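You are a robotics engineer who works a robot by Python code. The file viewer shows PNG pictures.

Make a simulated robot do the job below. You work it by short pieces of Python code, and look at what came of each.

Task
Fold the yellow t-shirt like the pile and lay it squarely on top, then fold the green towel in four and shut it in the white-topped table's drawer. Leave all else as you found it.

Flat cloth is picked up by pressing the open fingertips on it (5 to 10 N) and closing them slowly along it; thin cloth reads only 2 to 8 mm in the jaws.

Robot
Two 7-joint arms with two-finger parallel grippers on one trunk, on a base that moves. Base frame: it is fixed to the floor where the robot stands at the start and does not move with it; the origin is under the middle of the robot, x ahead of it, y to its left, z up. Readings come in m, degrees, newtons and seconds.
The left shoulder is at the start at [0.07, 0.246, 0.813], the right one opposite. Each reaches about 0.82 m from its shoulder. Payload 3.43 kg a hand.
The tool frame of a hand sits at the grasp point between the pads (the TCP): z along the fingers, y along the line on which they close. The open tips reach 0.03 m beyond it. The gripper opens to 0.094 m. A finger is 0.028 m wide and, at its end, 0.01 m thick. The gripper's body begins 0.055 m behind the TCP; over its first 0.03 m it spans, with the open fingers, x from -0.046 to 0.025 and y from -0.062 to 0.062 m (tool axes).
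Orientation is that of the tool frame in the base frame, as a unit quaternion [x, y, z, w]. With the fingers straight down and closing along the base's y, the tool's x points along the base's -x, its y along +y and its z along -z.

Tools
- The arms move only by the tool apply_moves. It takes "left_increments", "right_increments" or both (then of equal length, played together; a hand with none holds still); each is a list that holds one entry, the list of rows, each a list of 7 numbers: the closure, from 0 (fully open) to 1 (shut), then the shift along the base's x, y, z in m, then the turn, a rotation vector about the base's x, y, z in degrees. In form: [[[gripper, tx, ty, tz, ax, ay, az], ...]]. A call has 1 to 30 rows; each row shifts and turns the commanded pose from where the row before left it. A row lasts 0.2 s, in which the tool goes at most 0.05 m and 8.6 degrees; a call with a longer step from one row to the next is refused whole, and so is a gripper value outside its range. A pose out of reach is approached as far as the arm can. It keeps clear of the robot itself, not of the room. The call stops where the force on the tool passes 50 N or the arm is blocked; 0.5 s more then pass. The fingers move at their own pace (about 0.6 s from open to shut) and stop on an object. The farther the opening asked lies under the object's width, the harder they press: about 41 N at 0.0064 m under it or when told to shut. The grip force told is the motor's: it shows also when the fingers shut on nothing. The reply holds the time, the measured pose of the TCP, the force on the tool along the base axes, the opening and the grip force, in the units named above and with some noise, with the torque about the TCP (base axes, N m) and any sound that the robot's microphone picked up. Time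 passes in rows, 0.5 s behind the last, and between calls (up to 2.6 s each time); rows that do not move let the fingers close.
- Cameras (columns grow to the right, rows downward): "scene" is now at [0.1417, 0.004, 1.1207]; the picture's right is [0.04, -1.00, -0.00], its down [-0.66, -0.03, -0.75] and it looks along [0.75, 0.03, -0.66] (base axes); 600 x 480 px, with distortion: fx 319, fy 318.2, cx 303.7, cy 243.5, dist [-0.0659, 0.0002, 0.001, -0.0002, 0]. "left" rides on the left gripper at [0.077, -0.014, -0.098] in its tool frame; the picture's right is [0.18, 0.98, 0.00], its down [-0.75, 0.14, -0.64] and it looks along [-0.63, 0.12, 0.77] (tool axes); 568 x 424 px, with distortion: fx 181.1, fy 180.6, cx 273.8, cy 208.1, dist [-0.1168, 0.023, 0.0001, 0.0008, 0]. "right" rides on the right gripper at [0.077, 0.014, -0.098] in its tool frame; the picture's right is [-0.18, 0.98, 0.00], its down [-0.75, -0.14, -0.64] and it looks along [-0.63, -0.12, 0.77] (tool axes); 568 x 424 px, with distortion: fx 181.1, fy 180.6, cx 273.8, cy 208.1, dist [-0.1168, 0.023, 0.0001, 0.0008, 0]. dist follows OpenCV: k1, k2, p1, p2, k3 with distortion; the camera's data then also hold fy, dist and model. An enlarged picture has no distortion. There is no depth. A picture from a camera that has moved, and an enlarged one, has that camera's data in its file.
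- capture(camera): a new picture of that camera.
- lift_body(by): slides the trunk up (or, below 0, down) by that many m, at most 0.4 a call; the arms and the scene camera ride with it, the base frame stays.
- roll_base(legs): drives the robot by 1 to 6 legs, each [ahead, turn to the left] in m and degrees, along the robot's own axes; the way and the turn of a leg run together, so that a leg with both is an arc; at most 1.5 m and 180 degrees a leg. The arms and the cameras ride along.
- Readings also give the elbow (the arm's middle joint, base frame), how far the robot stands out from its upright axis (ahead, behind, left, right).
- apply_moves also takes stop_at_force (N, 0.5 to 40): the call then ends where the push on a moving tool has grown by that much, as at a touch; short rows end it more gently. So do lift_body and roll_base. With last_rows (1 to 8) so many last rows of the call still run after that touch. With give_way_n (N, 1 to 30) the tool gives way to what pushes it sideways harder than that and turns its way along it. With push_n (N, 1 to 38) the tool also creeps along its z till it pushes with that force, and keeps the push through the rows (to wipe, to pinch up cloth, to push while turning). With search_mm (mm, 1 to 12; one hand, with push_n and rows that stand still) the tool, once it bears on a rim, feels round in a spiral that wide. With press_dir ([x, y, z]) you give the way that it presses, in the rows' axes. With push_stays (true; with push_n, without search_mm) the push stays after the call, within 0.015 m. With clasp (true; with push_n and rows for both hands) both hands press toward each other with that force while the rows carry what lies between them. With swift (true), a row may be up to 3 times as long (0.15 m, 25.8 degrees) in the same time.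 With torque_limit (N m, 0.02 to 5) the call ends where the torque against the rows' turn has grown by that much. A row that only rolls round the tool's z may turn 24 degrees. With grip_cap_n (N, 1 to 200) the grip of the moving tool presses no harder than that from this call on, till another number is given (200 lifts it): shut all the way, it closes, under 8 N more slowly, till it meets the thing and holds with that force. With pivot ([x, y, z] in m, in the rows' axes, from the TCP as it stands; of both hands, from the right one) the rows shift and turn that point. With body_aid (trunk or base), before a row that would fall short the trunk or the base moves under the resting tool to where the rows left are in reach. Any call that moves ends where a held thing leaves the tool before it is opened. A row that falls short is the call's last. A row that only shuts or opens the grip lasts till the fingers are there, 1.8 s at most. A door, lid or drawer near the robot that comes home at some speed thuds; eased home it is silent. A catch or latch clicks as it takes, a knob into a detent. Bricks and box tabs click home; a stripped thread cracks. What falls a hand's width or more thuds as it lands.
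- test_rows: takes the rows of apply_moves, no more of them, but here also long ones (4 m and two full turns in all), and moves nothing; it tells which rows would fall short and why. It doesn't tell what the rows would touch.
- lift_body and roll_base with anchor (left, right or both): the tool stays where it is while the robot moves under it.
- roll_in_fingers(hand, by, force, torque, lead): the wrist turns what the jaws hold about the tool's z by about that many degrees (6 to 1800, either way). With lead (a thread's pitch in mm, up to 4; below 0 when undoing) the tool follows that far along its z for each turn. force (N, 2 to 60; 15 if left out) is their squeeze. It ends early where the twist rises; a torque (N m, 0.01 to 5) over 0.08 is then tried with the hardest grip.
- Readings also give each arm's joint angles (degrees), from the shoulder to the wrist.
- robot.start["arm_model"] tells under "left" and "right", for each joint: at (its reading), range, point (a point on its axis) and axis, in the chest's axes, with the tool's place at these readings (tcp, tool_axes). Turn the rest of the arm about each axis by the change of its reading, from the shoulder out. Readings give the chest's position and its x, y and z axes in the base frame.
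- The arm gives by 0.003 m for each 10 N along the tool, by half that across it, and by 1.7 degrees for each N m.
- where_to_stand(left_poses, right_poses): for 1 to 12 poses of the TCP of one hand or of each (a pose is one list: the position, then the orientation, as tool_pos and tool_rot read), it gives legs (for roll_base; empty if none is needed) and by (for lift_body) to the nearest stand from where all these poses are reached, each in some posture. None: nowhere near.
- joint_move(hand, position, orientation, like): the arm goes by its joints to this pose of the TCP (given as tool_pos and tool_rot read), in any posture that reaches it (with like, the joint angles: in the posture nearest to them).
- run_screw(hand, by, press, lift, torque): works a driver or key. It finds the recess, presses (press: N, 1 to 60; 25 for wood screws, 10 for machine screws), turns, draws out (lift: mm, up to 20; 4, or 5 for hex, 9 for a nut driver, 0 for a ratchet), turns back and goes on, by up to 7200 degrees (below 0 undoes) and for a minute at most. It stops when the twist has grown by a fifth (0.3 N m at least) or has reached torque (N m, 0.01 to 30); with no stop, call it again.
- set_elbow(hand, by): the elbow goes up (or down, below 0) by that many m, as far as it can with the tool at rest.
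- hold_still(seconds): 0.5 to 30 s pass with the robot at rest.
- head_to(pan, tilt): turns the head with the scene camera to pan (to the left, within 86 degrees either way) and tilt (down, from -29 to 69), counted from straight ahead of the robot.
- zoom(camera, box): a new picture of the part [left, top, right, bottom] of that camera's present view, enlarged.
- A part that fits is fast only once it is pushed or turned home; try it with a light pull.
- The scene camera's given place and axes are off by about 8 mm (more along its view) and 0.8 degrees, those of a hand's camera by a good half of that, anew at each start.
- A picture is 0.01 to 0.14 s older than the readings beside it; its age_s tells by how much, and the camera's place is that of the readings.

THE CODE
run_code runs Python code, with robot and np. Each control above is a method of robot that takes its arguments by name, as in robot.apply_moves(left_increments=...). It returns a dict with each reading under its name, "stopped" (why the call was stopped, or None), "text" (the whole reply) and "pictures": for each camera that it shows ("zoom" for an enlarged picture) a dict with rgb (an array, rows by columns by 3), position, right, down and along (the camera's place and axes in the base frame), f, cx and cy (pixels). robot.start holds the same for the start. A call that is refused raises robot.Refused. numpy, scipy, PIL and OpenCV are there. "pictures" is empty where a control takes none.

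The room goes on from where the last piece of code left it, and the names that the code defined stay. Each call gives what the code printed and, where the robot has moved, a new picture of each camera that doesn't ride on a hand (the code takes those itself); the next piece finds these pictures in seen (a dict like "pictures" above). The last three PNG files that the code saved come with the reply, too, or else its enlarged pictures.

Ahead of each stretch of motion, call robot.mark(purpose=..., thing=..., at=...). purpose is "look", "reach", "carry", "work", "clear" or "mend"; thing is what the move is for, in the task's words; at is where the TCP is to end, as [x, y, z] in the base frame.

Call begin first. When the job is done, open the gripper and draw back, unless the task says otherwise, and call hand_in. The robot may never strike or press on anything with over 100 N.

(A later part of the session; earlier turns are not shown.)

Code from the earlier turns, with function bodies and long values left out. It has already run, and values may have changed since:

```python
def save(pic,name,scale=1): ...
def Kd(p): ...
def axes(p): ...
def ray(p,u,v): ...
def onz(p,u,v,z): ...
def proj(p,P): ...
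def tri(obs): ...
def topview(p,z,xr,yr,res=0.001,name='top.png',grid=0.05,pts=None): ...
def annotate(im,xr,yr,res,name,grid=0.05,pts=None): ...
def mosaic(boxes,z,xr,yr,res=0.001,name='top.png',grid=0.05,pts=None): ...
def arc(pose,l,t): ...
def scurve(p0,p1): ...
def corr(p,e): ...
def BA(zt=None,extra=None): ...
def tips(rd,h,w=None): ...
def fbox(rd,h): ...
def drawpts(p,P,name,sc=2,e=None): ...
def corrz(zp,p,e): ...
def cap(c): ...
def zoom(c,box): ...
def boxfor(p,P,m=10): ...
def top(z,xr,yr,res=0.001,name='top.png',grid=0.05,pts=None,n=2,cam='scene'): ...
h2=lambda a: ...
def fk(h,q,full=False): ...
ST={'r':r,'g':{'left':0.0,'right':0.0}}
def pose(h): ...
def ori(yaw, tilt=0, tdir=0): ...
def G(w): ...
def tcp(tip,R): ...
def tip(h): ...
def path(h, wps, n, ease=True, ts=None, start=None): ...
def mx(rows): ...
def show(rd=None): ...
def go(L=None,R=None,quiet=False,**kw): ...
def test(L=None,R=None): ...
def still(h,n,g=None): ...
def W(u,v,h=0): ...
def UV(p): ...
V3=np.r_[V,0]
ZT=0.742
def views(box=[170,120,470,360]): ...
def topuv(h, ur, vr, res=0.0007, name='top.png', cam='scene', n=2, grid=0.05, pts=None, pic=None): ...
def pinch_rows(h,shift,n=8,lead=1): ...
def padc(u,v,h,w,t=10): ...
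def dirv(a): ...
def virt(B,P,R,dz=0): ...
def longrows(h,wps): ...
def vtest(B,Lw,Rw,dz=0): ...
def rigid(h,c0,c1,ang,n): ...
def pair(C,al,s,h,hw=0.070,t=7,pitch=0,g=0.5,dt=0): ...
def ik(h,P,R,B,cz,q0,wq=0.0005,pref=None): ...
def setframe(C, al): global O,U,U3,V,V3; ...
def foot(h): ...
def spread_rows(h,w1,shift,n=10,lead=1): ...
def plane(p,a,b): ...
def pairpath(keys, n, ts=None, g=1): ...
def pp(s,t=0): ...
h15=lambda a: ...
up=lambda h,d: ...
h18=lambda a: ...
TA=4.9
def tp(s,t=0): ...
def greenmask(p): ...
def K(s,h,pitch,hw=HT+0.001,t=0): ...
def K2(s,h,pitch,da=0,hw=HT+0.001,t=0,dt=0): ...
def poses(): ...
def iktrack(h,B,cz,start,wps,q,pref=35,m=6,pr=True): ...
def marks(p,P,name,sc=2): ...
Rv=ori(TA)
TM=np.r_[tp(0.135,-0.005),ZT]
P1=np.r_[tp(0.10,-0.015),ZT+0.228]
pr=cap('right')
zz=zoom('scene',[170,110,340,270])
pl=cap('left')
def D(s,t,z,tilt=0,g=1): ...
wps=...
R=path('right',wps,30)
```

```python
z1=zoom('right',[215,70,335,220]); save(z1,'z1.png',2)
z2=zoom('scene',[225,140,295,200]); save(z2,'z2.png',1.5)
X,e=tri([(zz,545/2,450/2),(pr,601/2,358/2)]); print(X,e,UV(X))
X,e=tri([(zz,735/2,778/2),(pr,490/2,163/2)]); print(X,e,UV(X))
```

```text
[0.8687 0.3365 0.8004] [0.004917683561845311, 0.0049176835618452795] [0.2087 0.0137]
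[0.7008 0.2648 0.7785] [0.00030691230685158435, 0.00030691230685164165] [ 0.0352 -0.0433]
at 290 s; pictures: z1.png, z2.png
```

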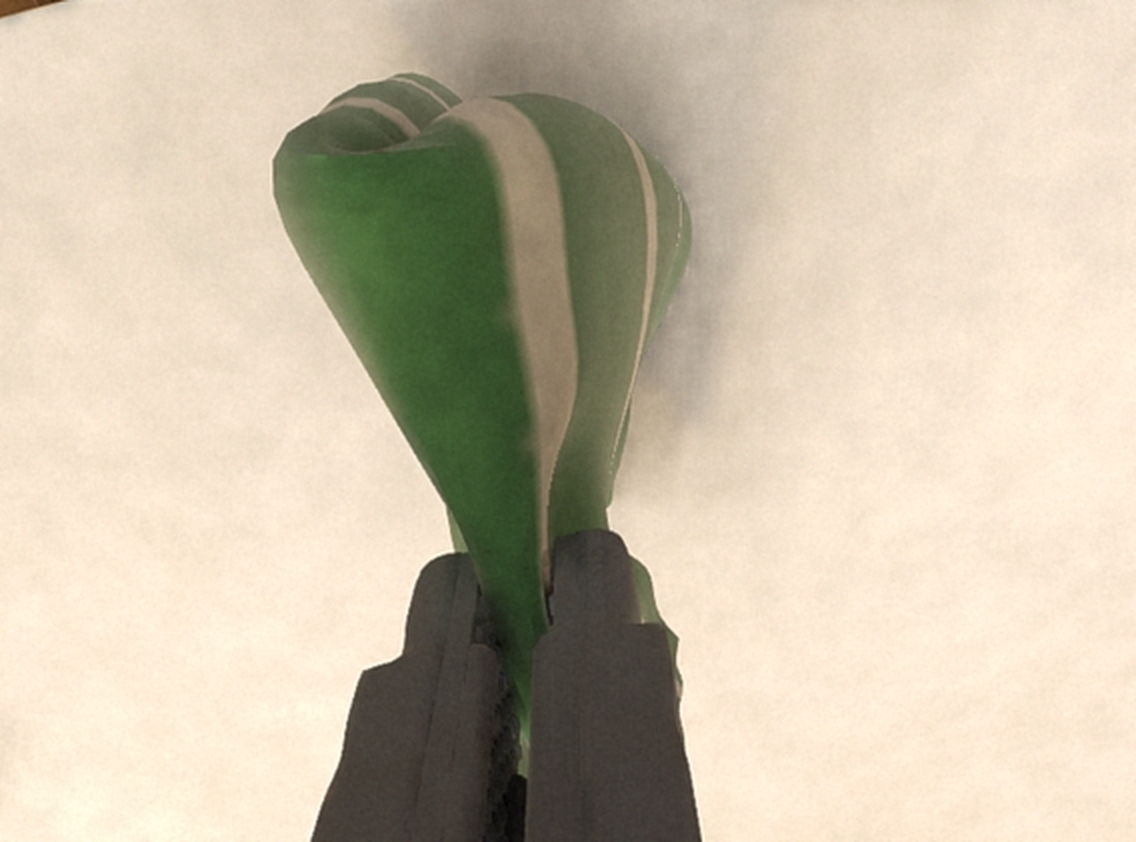

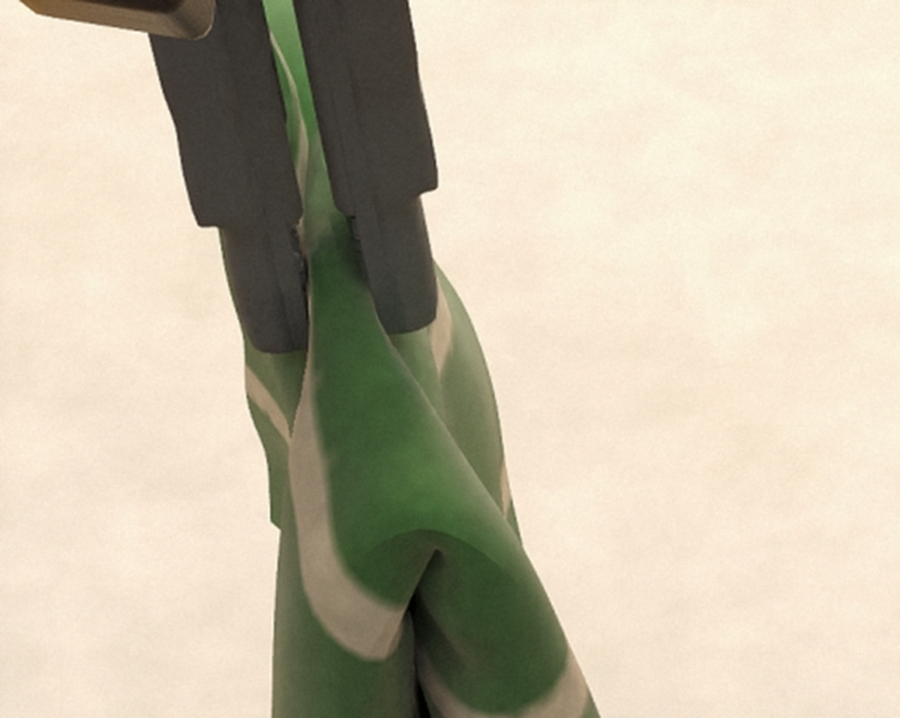

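```python
S=-0.127
wps=[D(-0.02,-0.03,0.965,2),D(-0.115,-0.075,0.938,6),D(S,-0.16,0.868,12),D(S,-0.25,0.808,20),D(S,-0.34,0.738,27),D(S,-0.385,0.692,30)]
R=path('right',wps,30); test(None,R)
robot.mark(purpose='carry',thing='green towel',at=[float(x) for x in tcp(*D(S,-0.405,0.652,30)[:2])])
go(None,R)
pr=cap('right'); save(pr,'r.png',2)
zz=zoom('scene',[310,215,510,375]); save(zz,'s.png',2)
```

```text
R (np.float64(0.0274), np.float64(1.69))
every row is in reach
t 296.5 stopped: None
left tip [0.6001 0.6032 0.7985] F [0.4, 0.3, 0.2] w 0.0365 gf 0.1 q [88.3, 40.6, 75.1, 90.5, -66.7, -87.4, -12.5] elb [0.291, 0.734, 1.117]
right tip [ 0.5689 -0.0902  0.692 ] F [-1.3, 1.3, -1.0] w 0.0086 gf 37.8 q [86.6, 107.8, 49.0, 103.0, -44.6, -53.5, -1.7] elb [0.326, -0.256, 1.117]
base [0.1414, 0.2383, 20.0] chest z 1.1349
>> right joints allow a turn about the tool's z of: [180.0, -190.0]
>> stops so far: 1
at 297 s; pictures: scene, r.png, s.png
```

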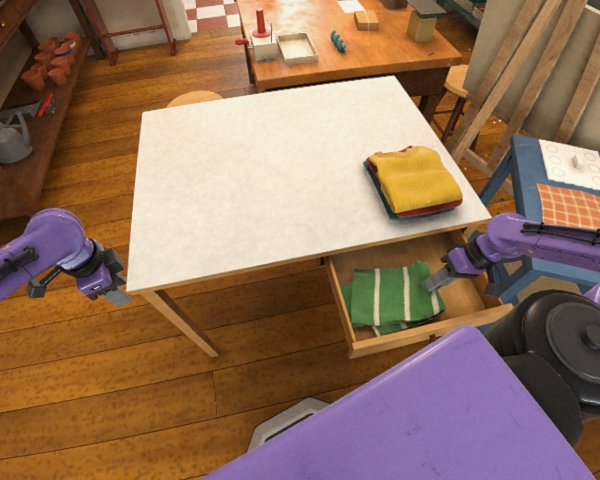

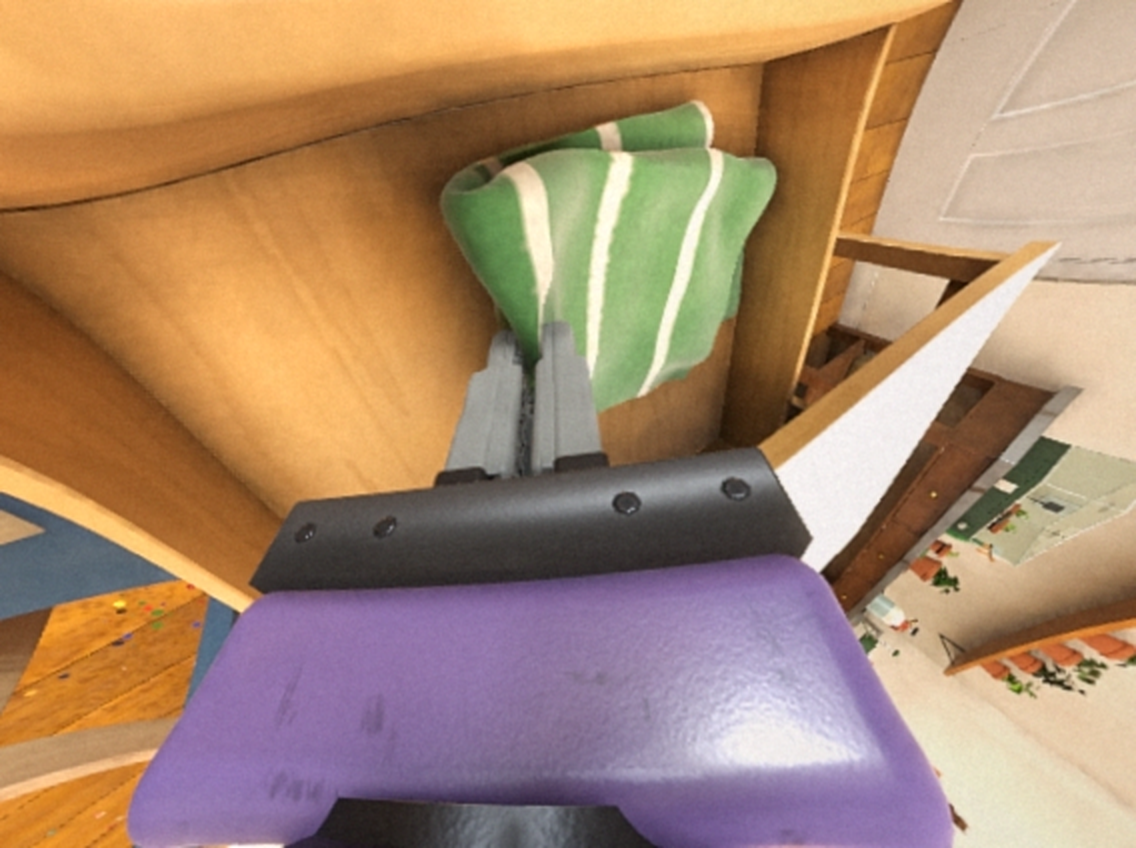

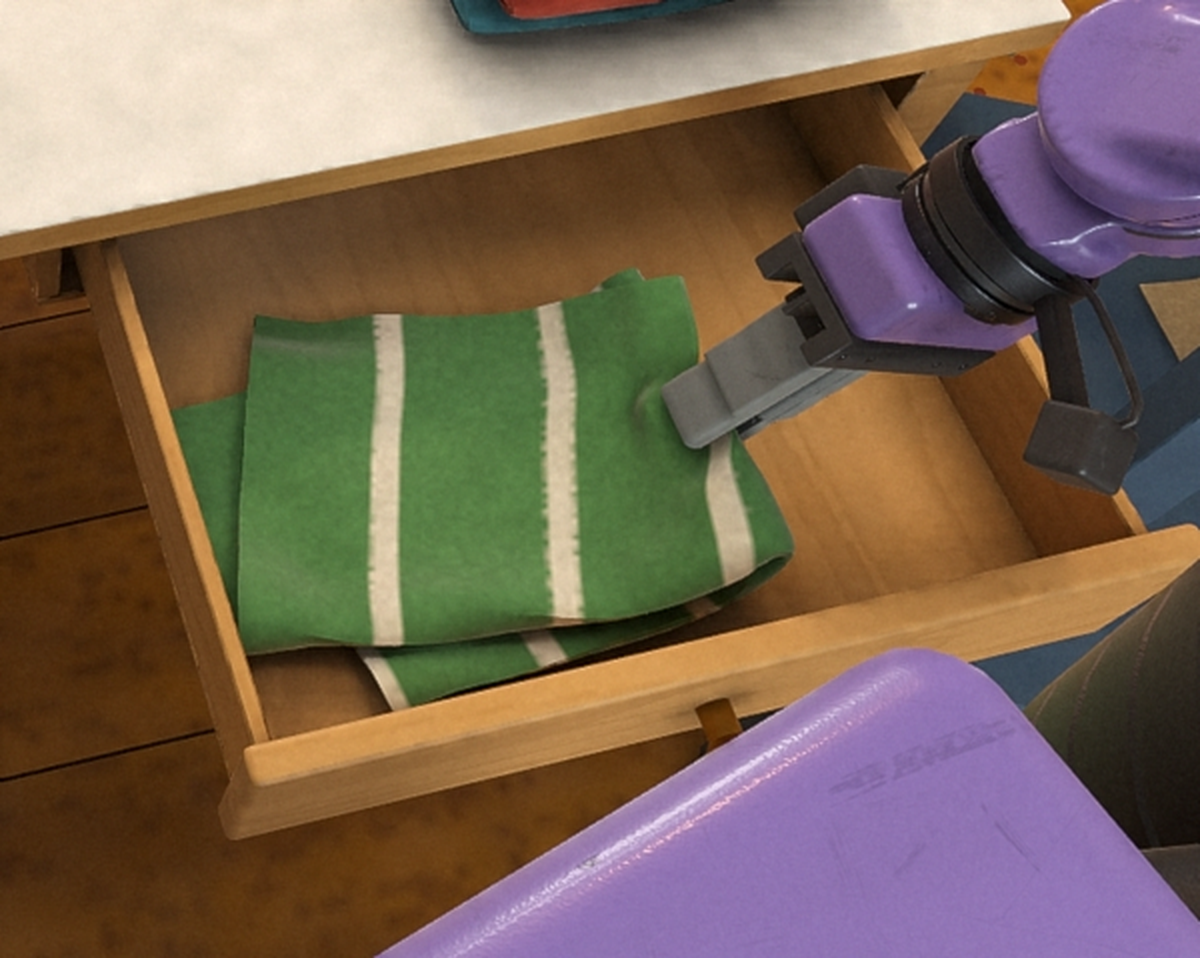

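```python
topuv(0.648-ZT,(-0.25,0.03),(-0.52,-0.12),0.0005,'top.png',n=2,pts=[UV(tip('right'))])
z1=zoom('right',[205,35,415,225]); save(z1,'z1.png',2)
topuv(0.648-ZT,(-0.25,0.03),(-0.52,-0.12),0.0005,'top2.png',cam='right',pic=pr,pts=[UV(tip('right'))])
```

```text
at 297 s; pictures: top.png, z1.png, top2.png
```

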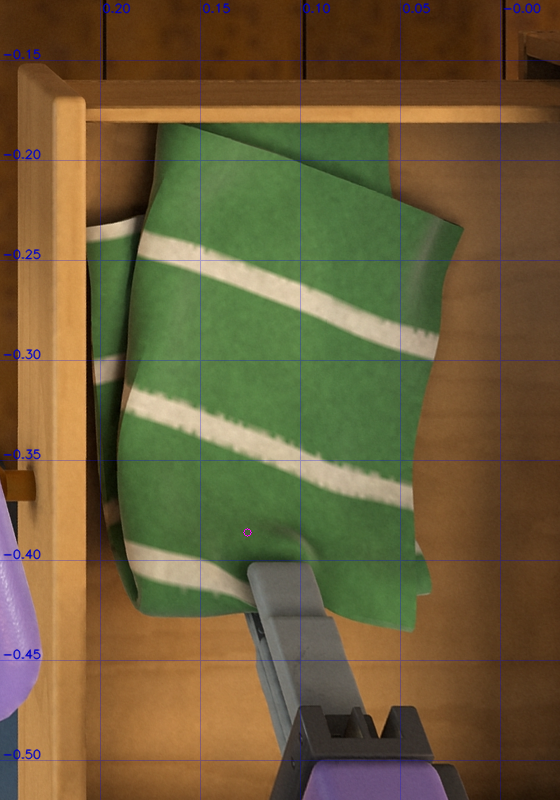

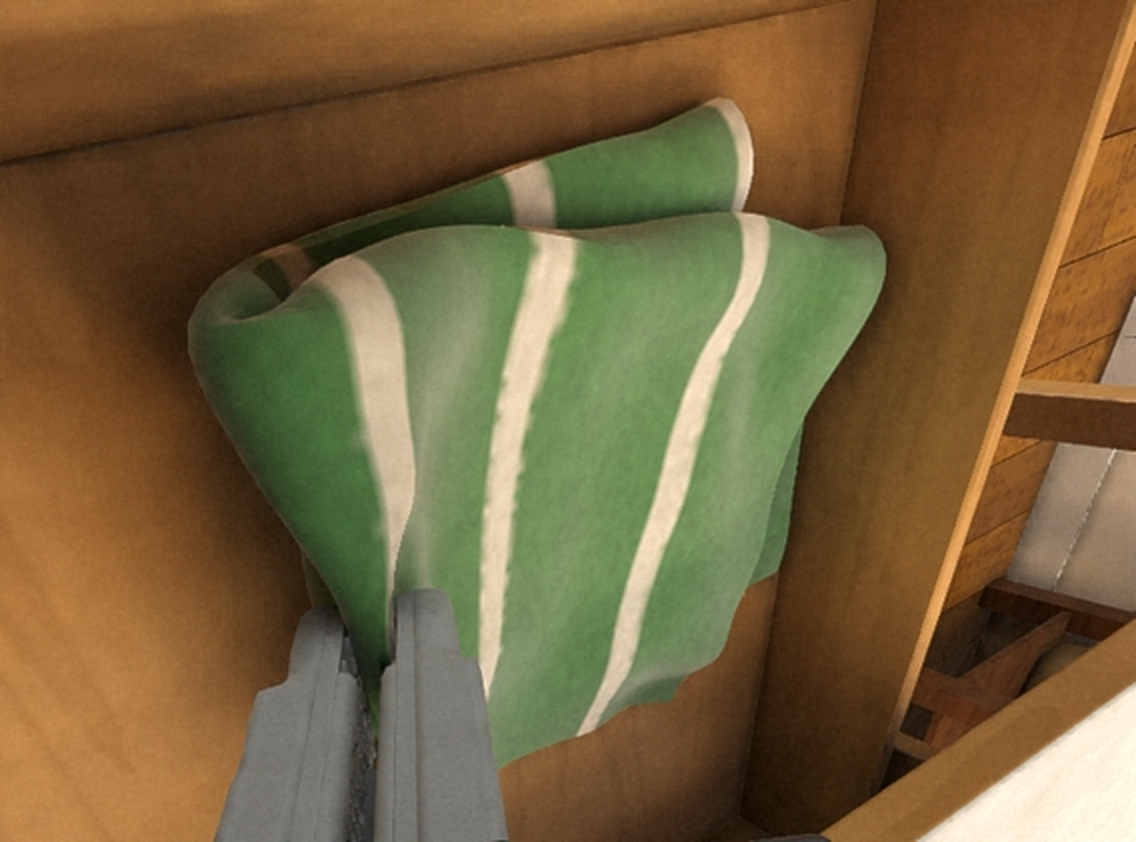

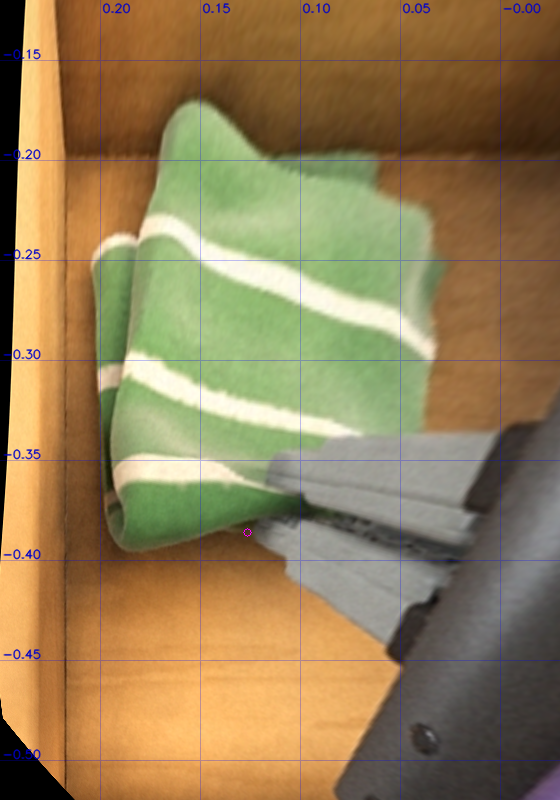

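```python
wps=[D(S-0.002,-0.408,0.672,27),D(S-0.003,-0.424,0.656,24)]
R=path('right',wps,6); test(None,R)
robot.mark(purpose='carry',thing='green towel',at=[float(x) for x in tcp(*wps[-1][:2])])
go(None,R,stop_at_force=6)
pr=cap('right'); save(pr,'r.png',2)
zz=zoom('scene',[310,215,510,375]); save(zz,'s.png',2)
```

```text
R (np.float64(0.0101), np.float64(1.41))
every row is in reach
t 299.2 stopped: None
left tip [0.6002 0.6031 0.7986] F [0.3, 0.4, 0.5] w 0.0365 gf 0.0 q [88.3, 40.6, 75.1, 90.5, -66.7, -87.4, -12.5] elb [0.292, 0.734, 1.1169]
right tip [ 0.5682 -0.1281  0.656 ] F [-0.8, 1.3, -0.7] w 0.0086 gf 37.5 q [86.1, 103.2, 44.1, 96.3, -45.7, -48.1, -6.0] elb [0.347, -0.253, 1.114]
base [0.1414, 0.2383, 20.0] chest z 1.1349
>> right joints allow a turn about the tool's z of: [180.0, -180.0]
>> stops so far: 1
at 299 s; pictures: scene, r.png, s.png
```

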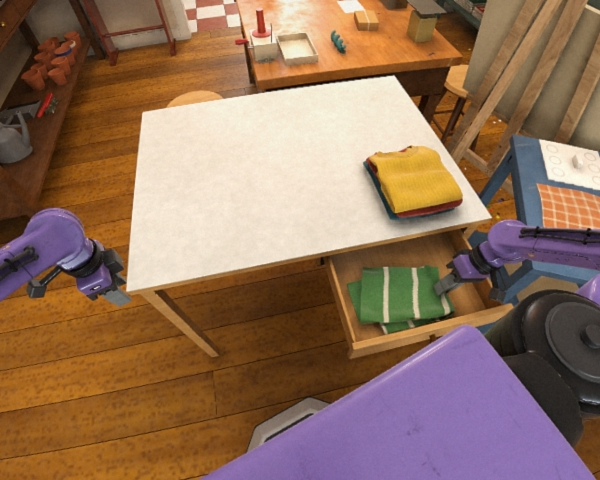

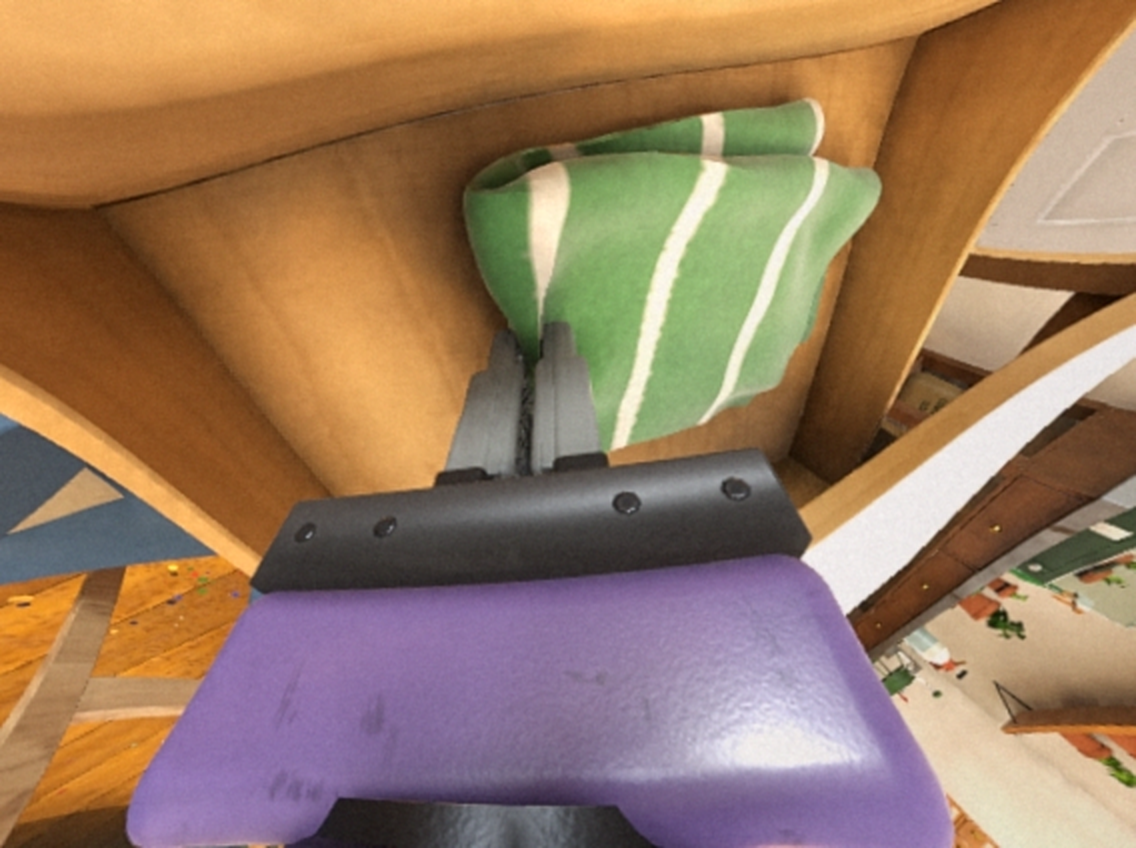

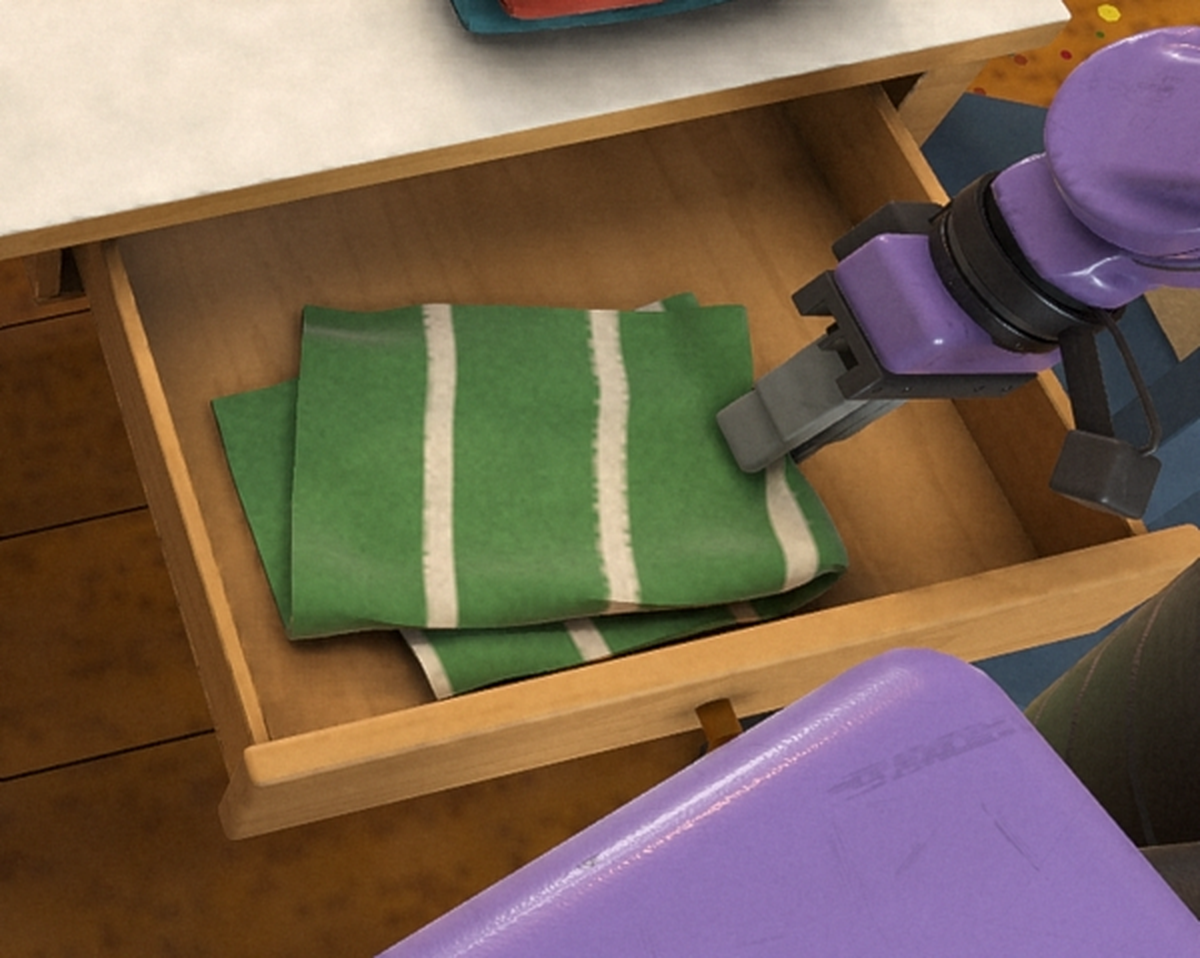

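```python
robot.mark(purpose='clear',thing='green towel',at=[float(x) for x in tcp(*D(S+0.01,-0.425,0.725,14)[:2])])
ST['g']['right']=G(0.034)
R=[[G(0.034),0,0,0,0,0,0]]+path('right',[D(S,-0.432,0.685,21,G(0.04)),D(S+0.012,-0.425,0.725,14,G(0.045))],6)
go(None,R)
pr=cap('right'); save(pr,'r.png',2)
zz=zoom('scene',[310,215,510,375]); save(zz,'s.png',2)
topuv(0.645-ZT,(-0.25,0.03),(-0.52,-0.12),0.0005,'top.png',n=2)
```

```text
t 301.5 stopped: None
left tip [0.6    0.6029 0.7987] F [0.2, 0.3, 0.3] w 0.0365 gf 0.1 q [88.3, 40.6, 75.1, 90.5, -66.7, -87.4, -12.5] elb [0.292, 0.734, 1.1169]
right tip [ 0.583  -0.1284  0.7255] F [-0.9, 0.6, -0.8] w 0.0446 gf 0.0 q [80.7, 112.3, 63.3, 111.3, -67.6, -61.3, 23.4] elb [0.307, -0.258, 1.133]
base [0.1414, 0.2383, 20.0] chest z 1.1349
>> right joints allow a turn about the tool's z of: [150.0, -200.0]
>> stops so far: 1
at 302 s; pictures: scene, r.png, s.png, top.png
```

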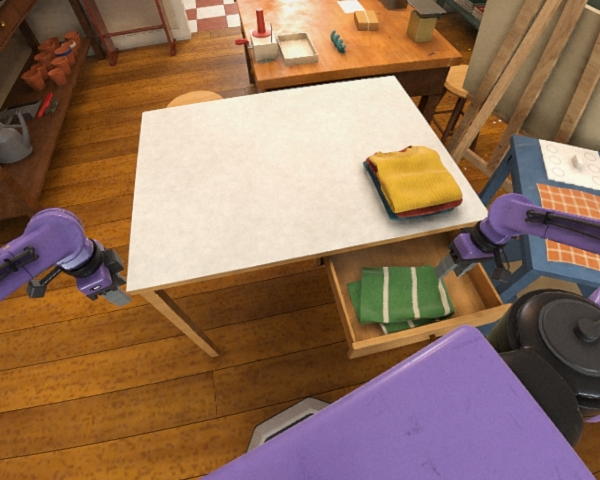

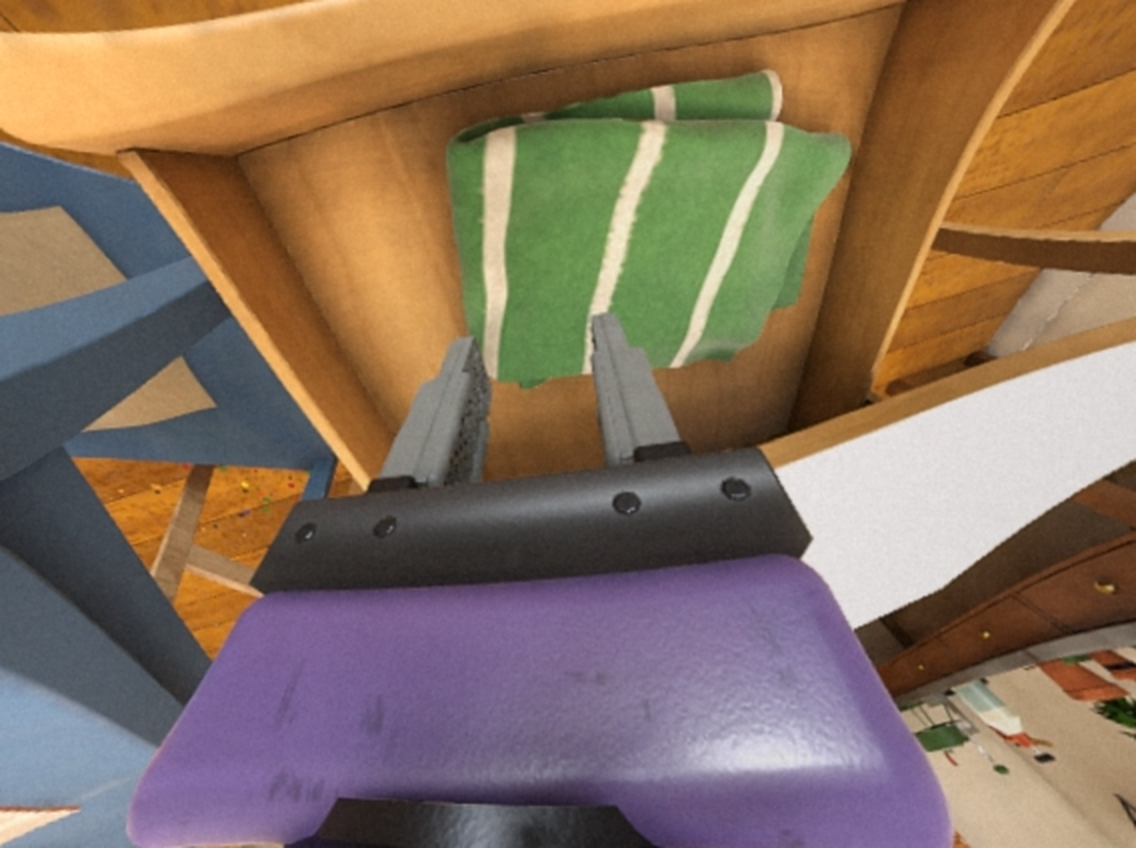

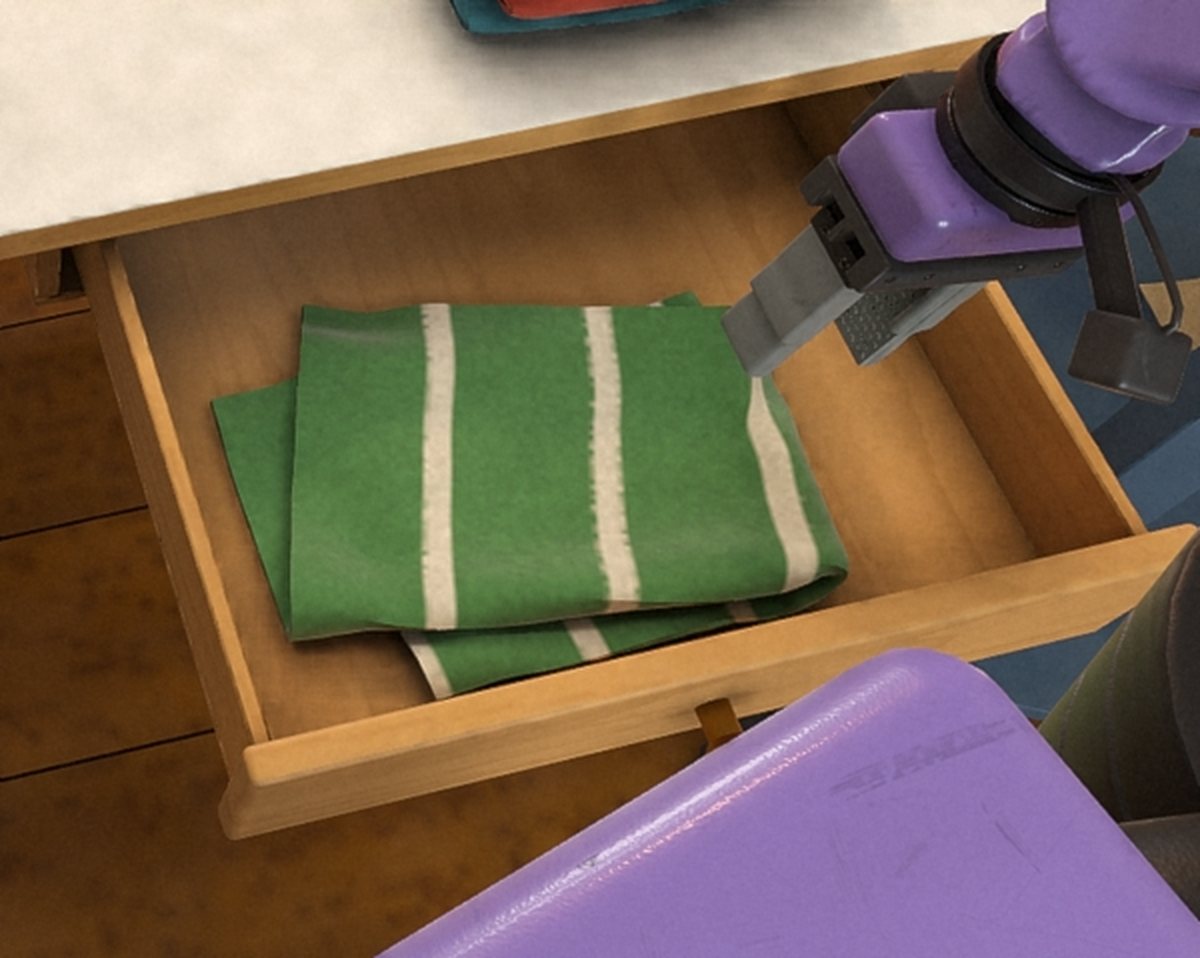

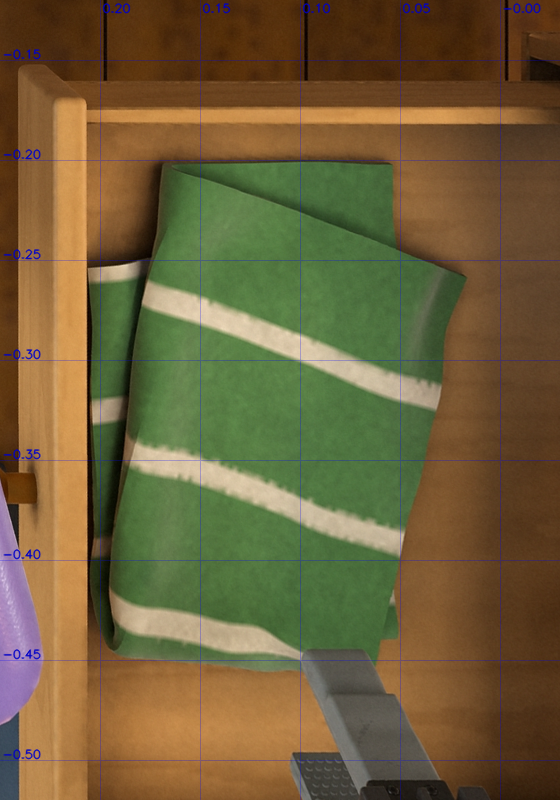

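```python
za=zoom('scene',[335,255,395,303]); save(za,'za.png',1.5)
zb=zoom('right',[330,120,430,195]); save(zb,'zb.png',1.5)
for n,a,b in [('L2 far',(211,400),(795,303)),('L1 far',(303,305),(733,357)),('low tube',(440,698),(772,71)),('up tube',(292,640),(845,138))]:
    X,e=tri([(zz,a[0]/2,a[1]/2),(pr,b[0]/2,b[1]/2)]); print(n,UV(X),X[2].round(4),np.round(e,4))
```

```text
L2 far [-0.0498 -0.2045] 0.6351 [0.0003 0.0003]
L1 far [-0.0149 -0.2601] 0.6378 [0.0011 0.0011]
low tube [-0.2029 -0.257 ] 0.6392 [0.0016 0.0016]
up tube [-0.1658 -0.2031] 0.6454 [0.0029 0.0029]
at 302 s; pictures: za.png, zb.png
```

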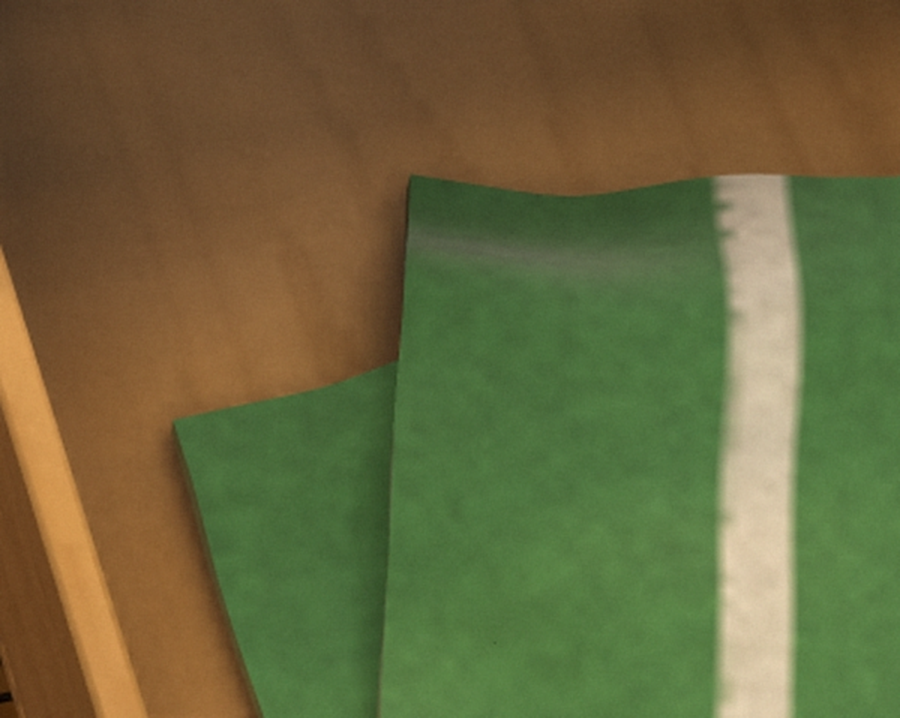

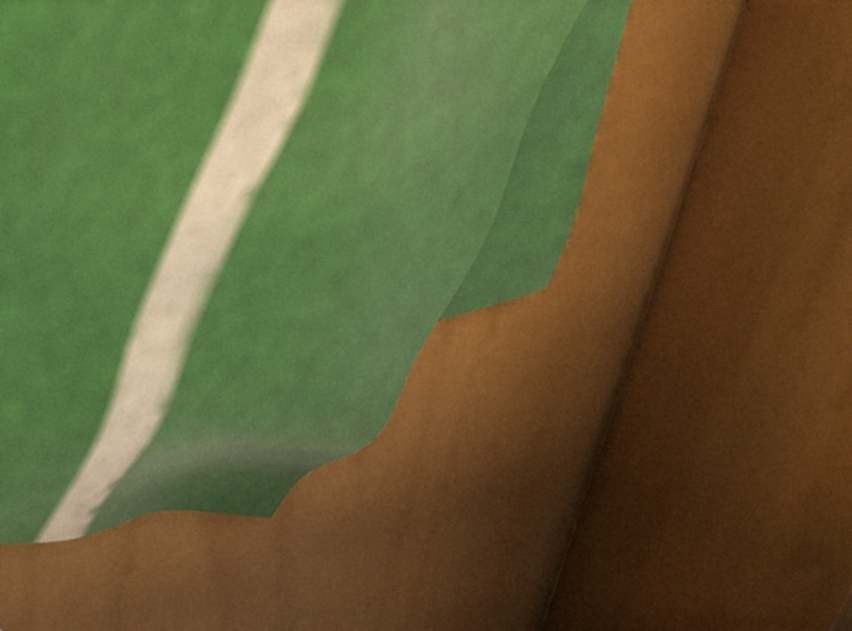

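```python
ZF=0.632
def Pp(s,t,z,pitch=0,yaw=0,g=1): return (np.r_[tp(s,t),z],ori(TA+yaw,pitch,TA+yaw),g)
wps=[Pp(-0.078,-0.335,0.708,13,-3,G(0.04)),Pp(-0.029,-0.291,0.660,22,-5,G(0.04))]
R=path('right',wps,9); test(None,R)
robot.mark(purpose='mend',thing='green towel',at=[float(x) for x in tcp(*Pp(-0.022,-0.292,0.640,22,-5)[:2])])
go(None,R)
pr=cap('right'); save(pr,'r.png',2)
zz=zoom('scene',[310,215,510,375]); save(zz,'s.png',2)
topuv(0.638-ZT,(-0.15,0.03),(-0.37,-0.17),0.0003,'top.png',cam='right',pic=zoom('right',[170,80,400,250]),grid=0.02,pts=[(-0.035,-0.272),(-0.038,-0.312)])
```

```text
R (np.float64(0.0273), np.float64(4.68))
every row is in reach
t 304.5 stopped: None
left tip [0.6    0.6031 0.7986] F [0.7, 0.5, 0.3] w 0.0365 gf 0.0 q [88.3, 40.6, 75.1, 90.5, -66.7, -87.4, -12.5] elb [0.292, 0.734, 1.1169]
right tip [0.6586 0.0124 0.6593] F [0.2, 0.4, 0.8] w 0.0416 gf 0.0 q [74.5, 80.7, 55.8, 116.8, -138.2, -51.0, 104.0] elb [0.45, -0.21, 1.097]
base [0.1414, 0.2383, 20.0] chest z 1.1349
>> right joints allow a turn about the tool's z of: [70.0, -330.0]
>> stops so far: 1
at 304 s; pictures: scene, r.png, s.png, top.png
```

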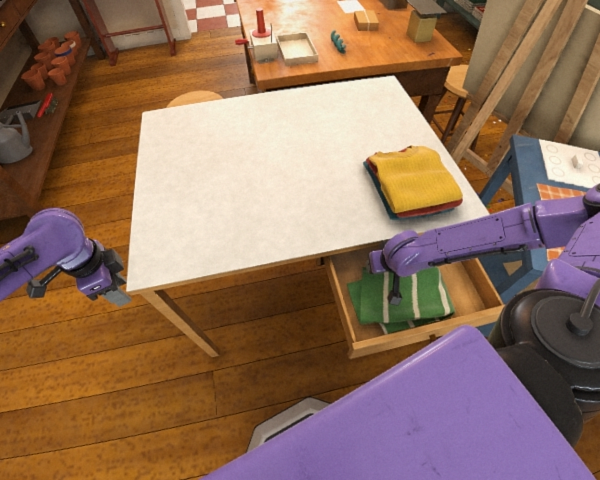

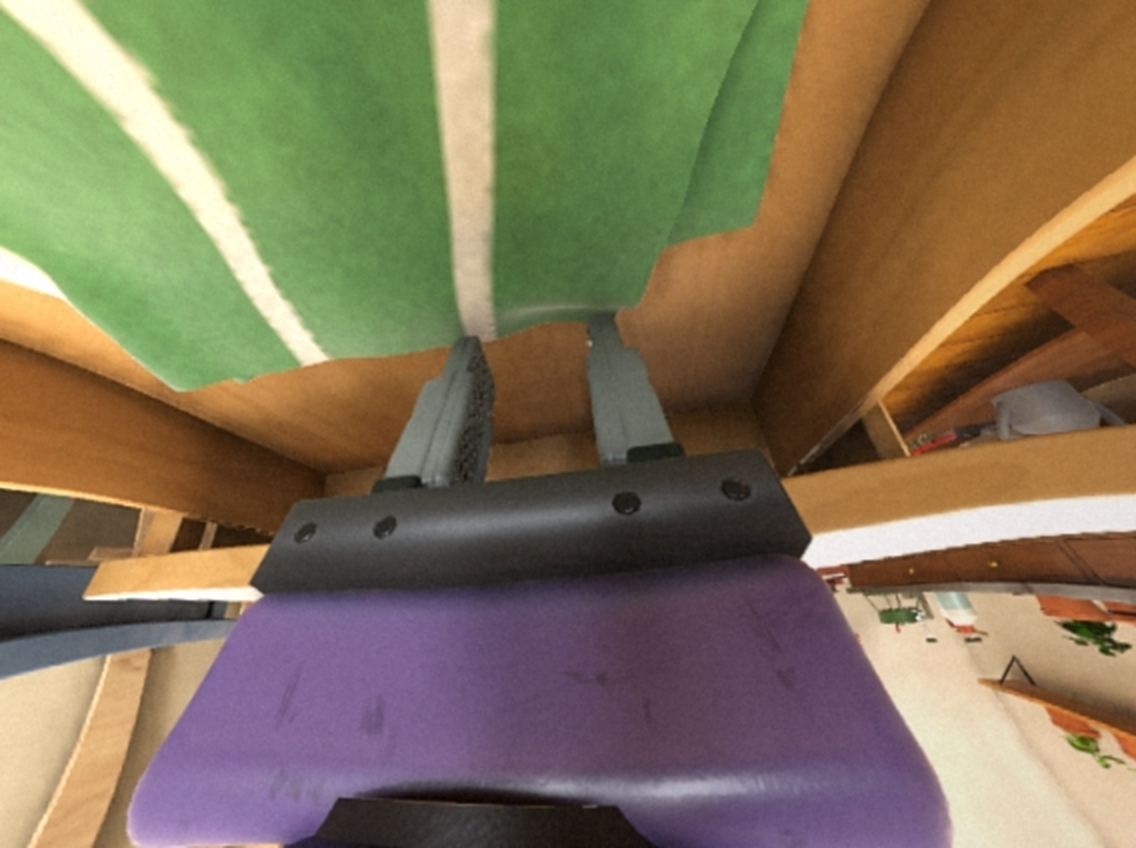

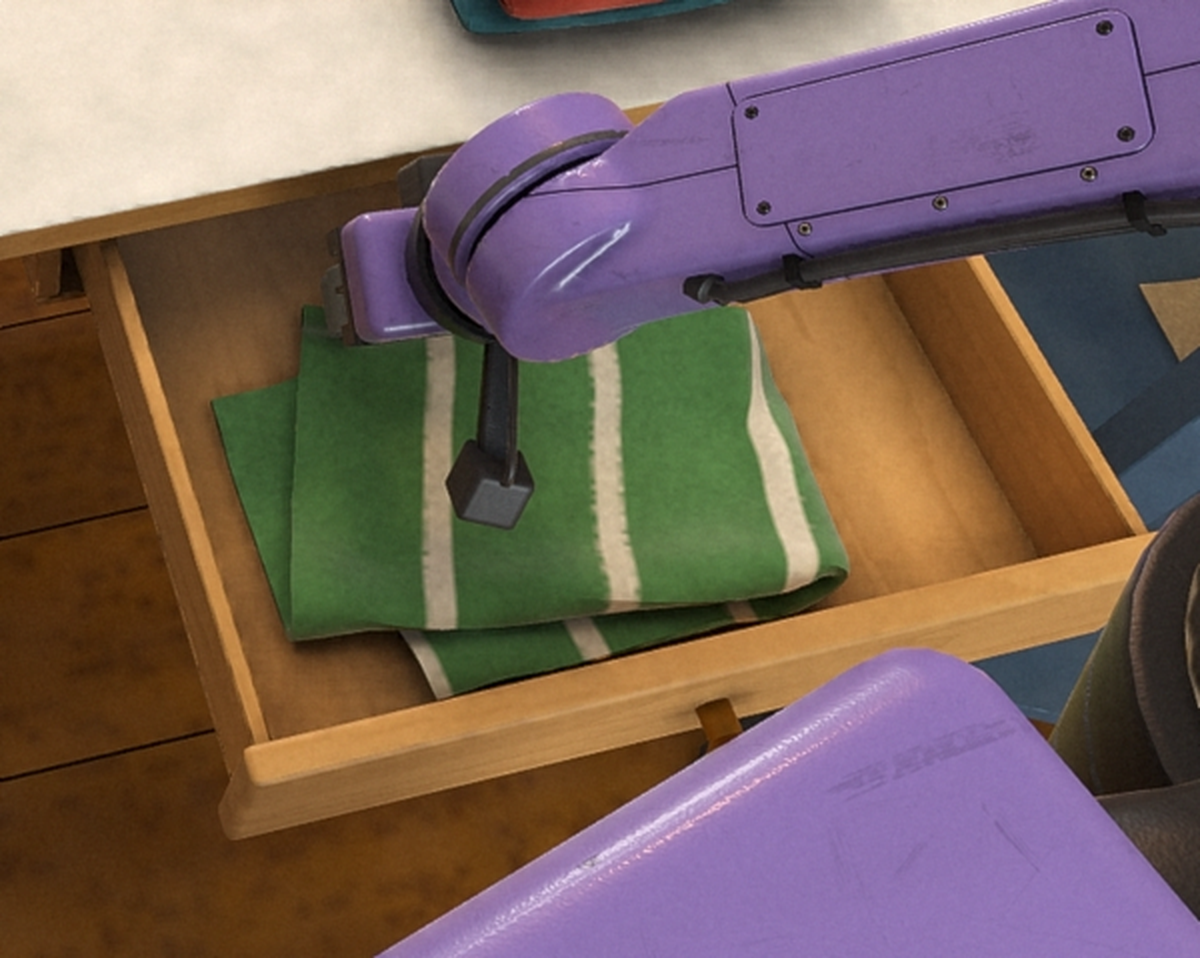

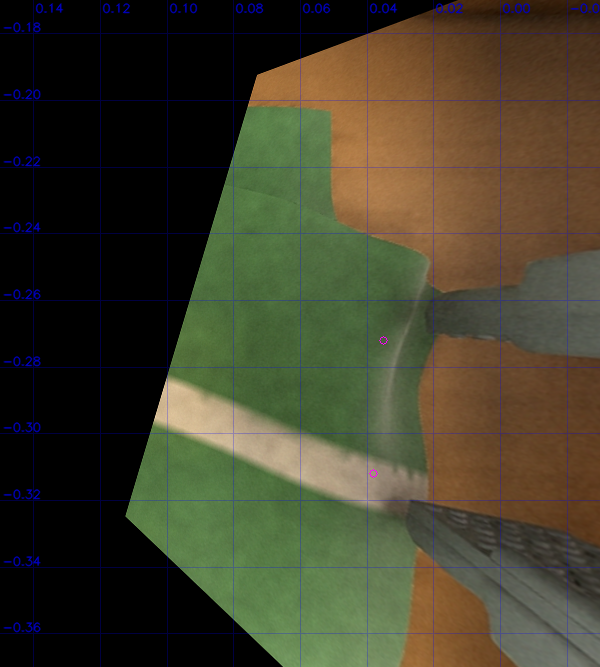

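```python
R=path('right',[Pp(-0.0225,-0.291,0.6385,22,-5,G(0.04))],4)
robot.mark(purpose='mend',thing='green towel',at=[float(x) for x in tcp(*Pp(-0.0225,-0.286,0.640,22,-5)[:2])])
rd=go(None,R,stop_at_force=4,quiet=True); print(rd['right_wrist_force'],UV(tip('right')),tip('right'))
pr=cap('right'); save(pr,'r0.png',2)
```

```text
t 306.3 stopped: stopped in row 4 (right hand): the force on the tool changed by as much as was asked; the commanded pose now lies on the row's line, as far along as the tool got
left tip [0.5993 0.6028 0.799 ] F [0.6, 0.4, 0.4] w 0.0365 gf 0.0 q [88.4, 40.7, 75.1, 90.7, -66.7, -87.4, -12.4] elb [0.291, 0.734, 1.118]
right tip [0.6633 0.0136 0.6411] F [-0.7, 0.7, 1.2] w 0.0385 gf 0.0 q [73.0, 76.8, 55.3, 112.9, -139.7, -49.5, 106.3] elb [0.464, -0.199, 1.09]
base [0.1414, 0.2383, 20.0] chest z 1.1348
>> right joints allow a turn about the tool's z of: [70.0, -340.0]
>> stops so far: 1
>> stopped in row 4 (right hand): the force on the tool changed by as much as was asked; the commanded pose now lies on the row's line, as far along as the tool got
[-0.7, 0.7, 1.2] [-0.0236 -0.2904] [0.6633 0.0136 0.6411]
at 306 s; pictures: scene, r0.png
```

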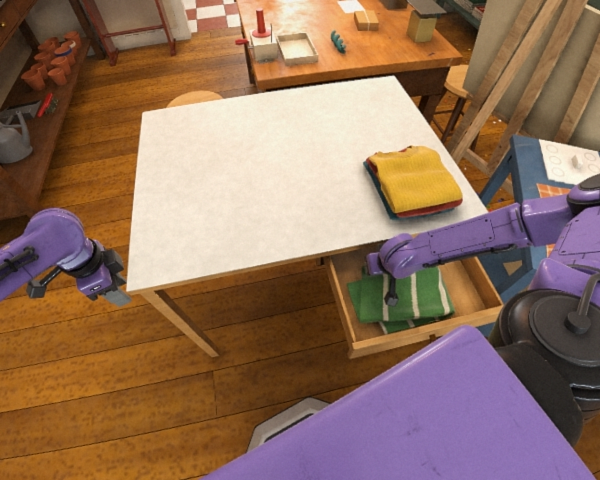

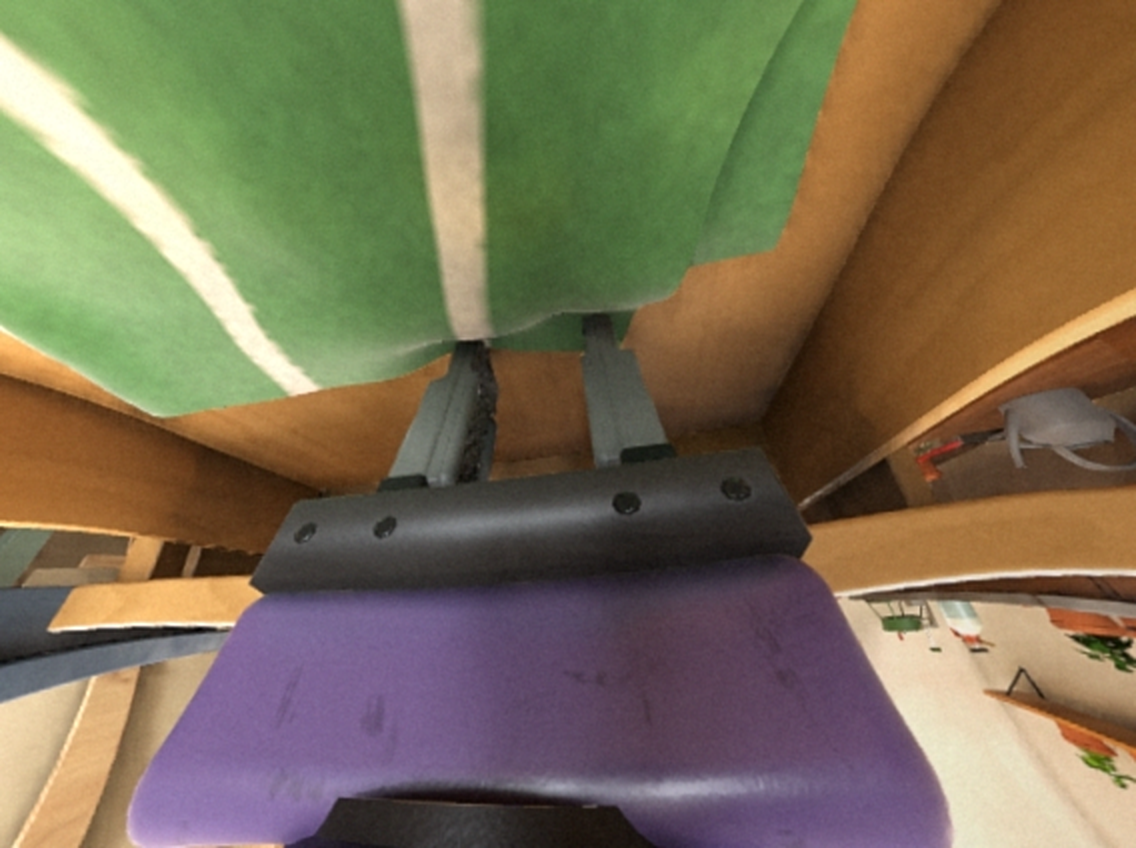

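```python
ST['g']['right']=G(0.0385)
go(None,still('right',3)+pinch_rows('right',V3*0.008,n=7,lead=0),push_n=6,press_dir=[0,0,-1])
pr=cap('right'); save(pr,'r.png',2)
z1=zoom('right',[200,100,360,220]); save(z1,'z1.png',1.5)
```

```text
t 309.0 stopped: None
left tip [0.5989 0.6028 0.7994] F [0.5, 0.3, 0.2] w 0.0365 gf 0.0 q [88.4, 40.7, 75.1, 90.7, -66.7, -87.4, -12.4] elb [0.291, 0.734, 1.118]
right tip [0.6634 0.0197 0.6396] F [0.3, -2.5, 6.5] w 0.0045 gf 41.0 q [72.7, 75.3, 55.4, 112.7, -139.7, -51.0, 108.5] elb [0.47, -0.195, 1.087]
base [0.1414, 0.2383, 20.0] chest z 1.1349
>> right joints allow a turn about the tool's z of: [70.0, -340.0]
>> stops so far: 1
at 309 s; pictures: scene, r.png, z1.png
```

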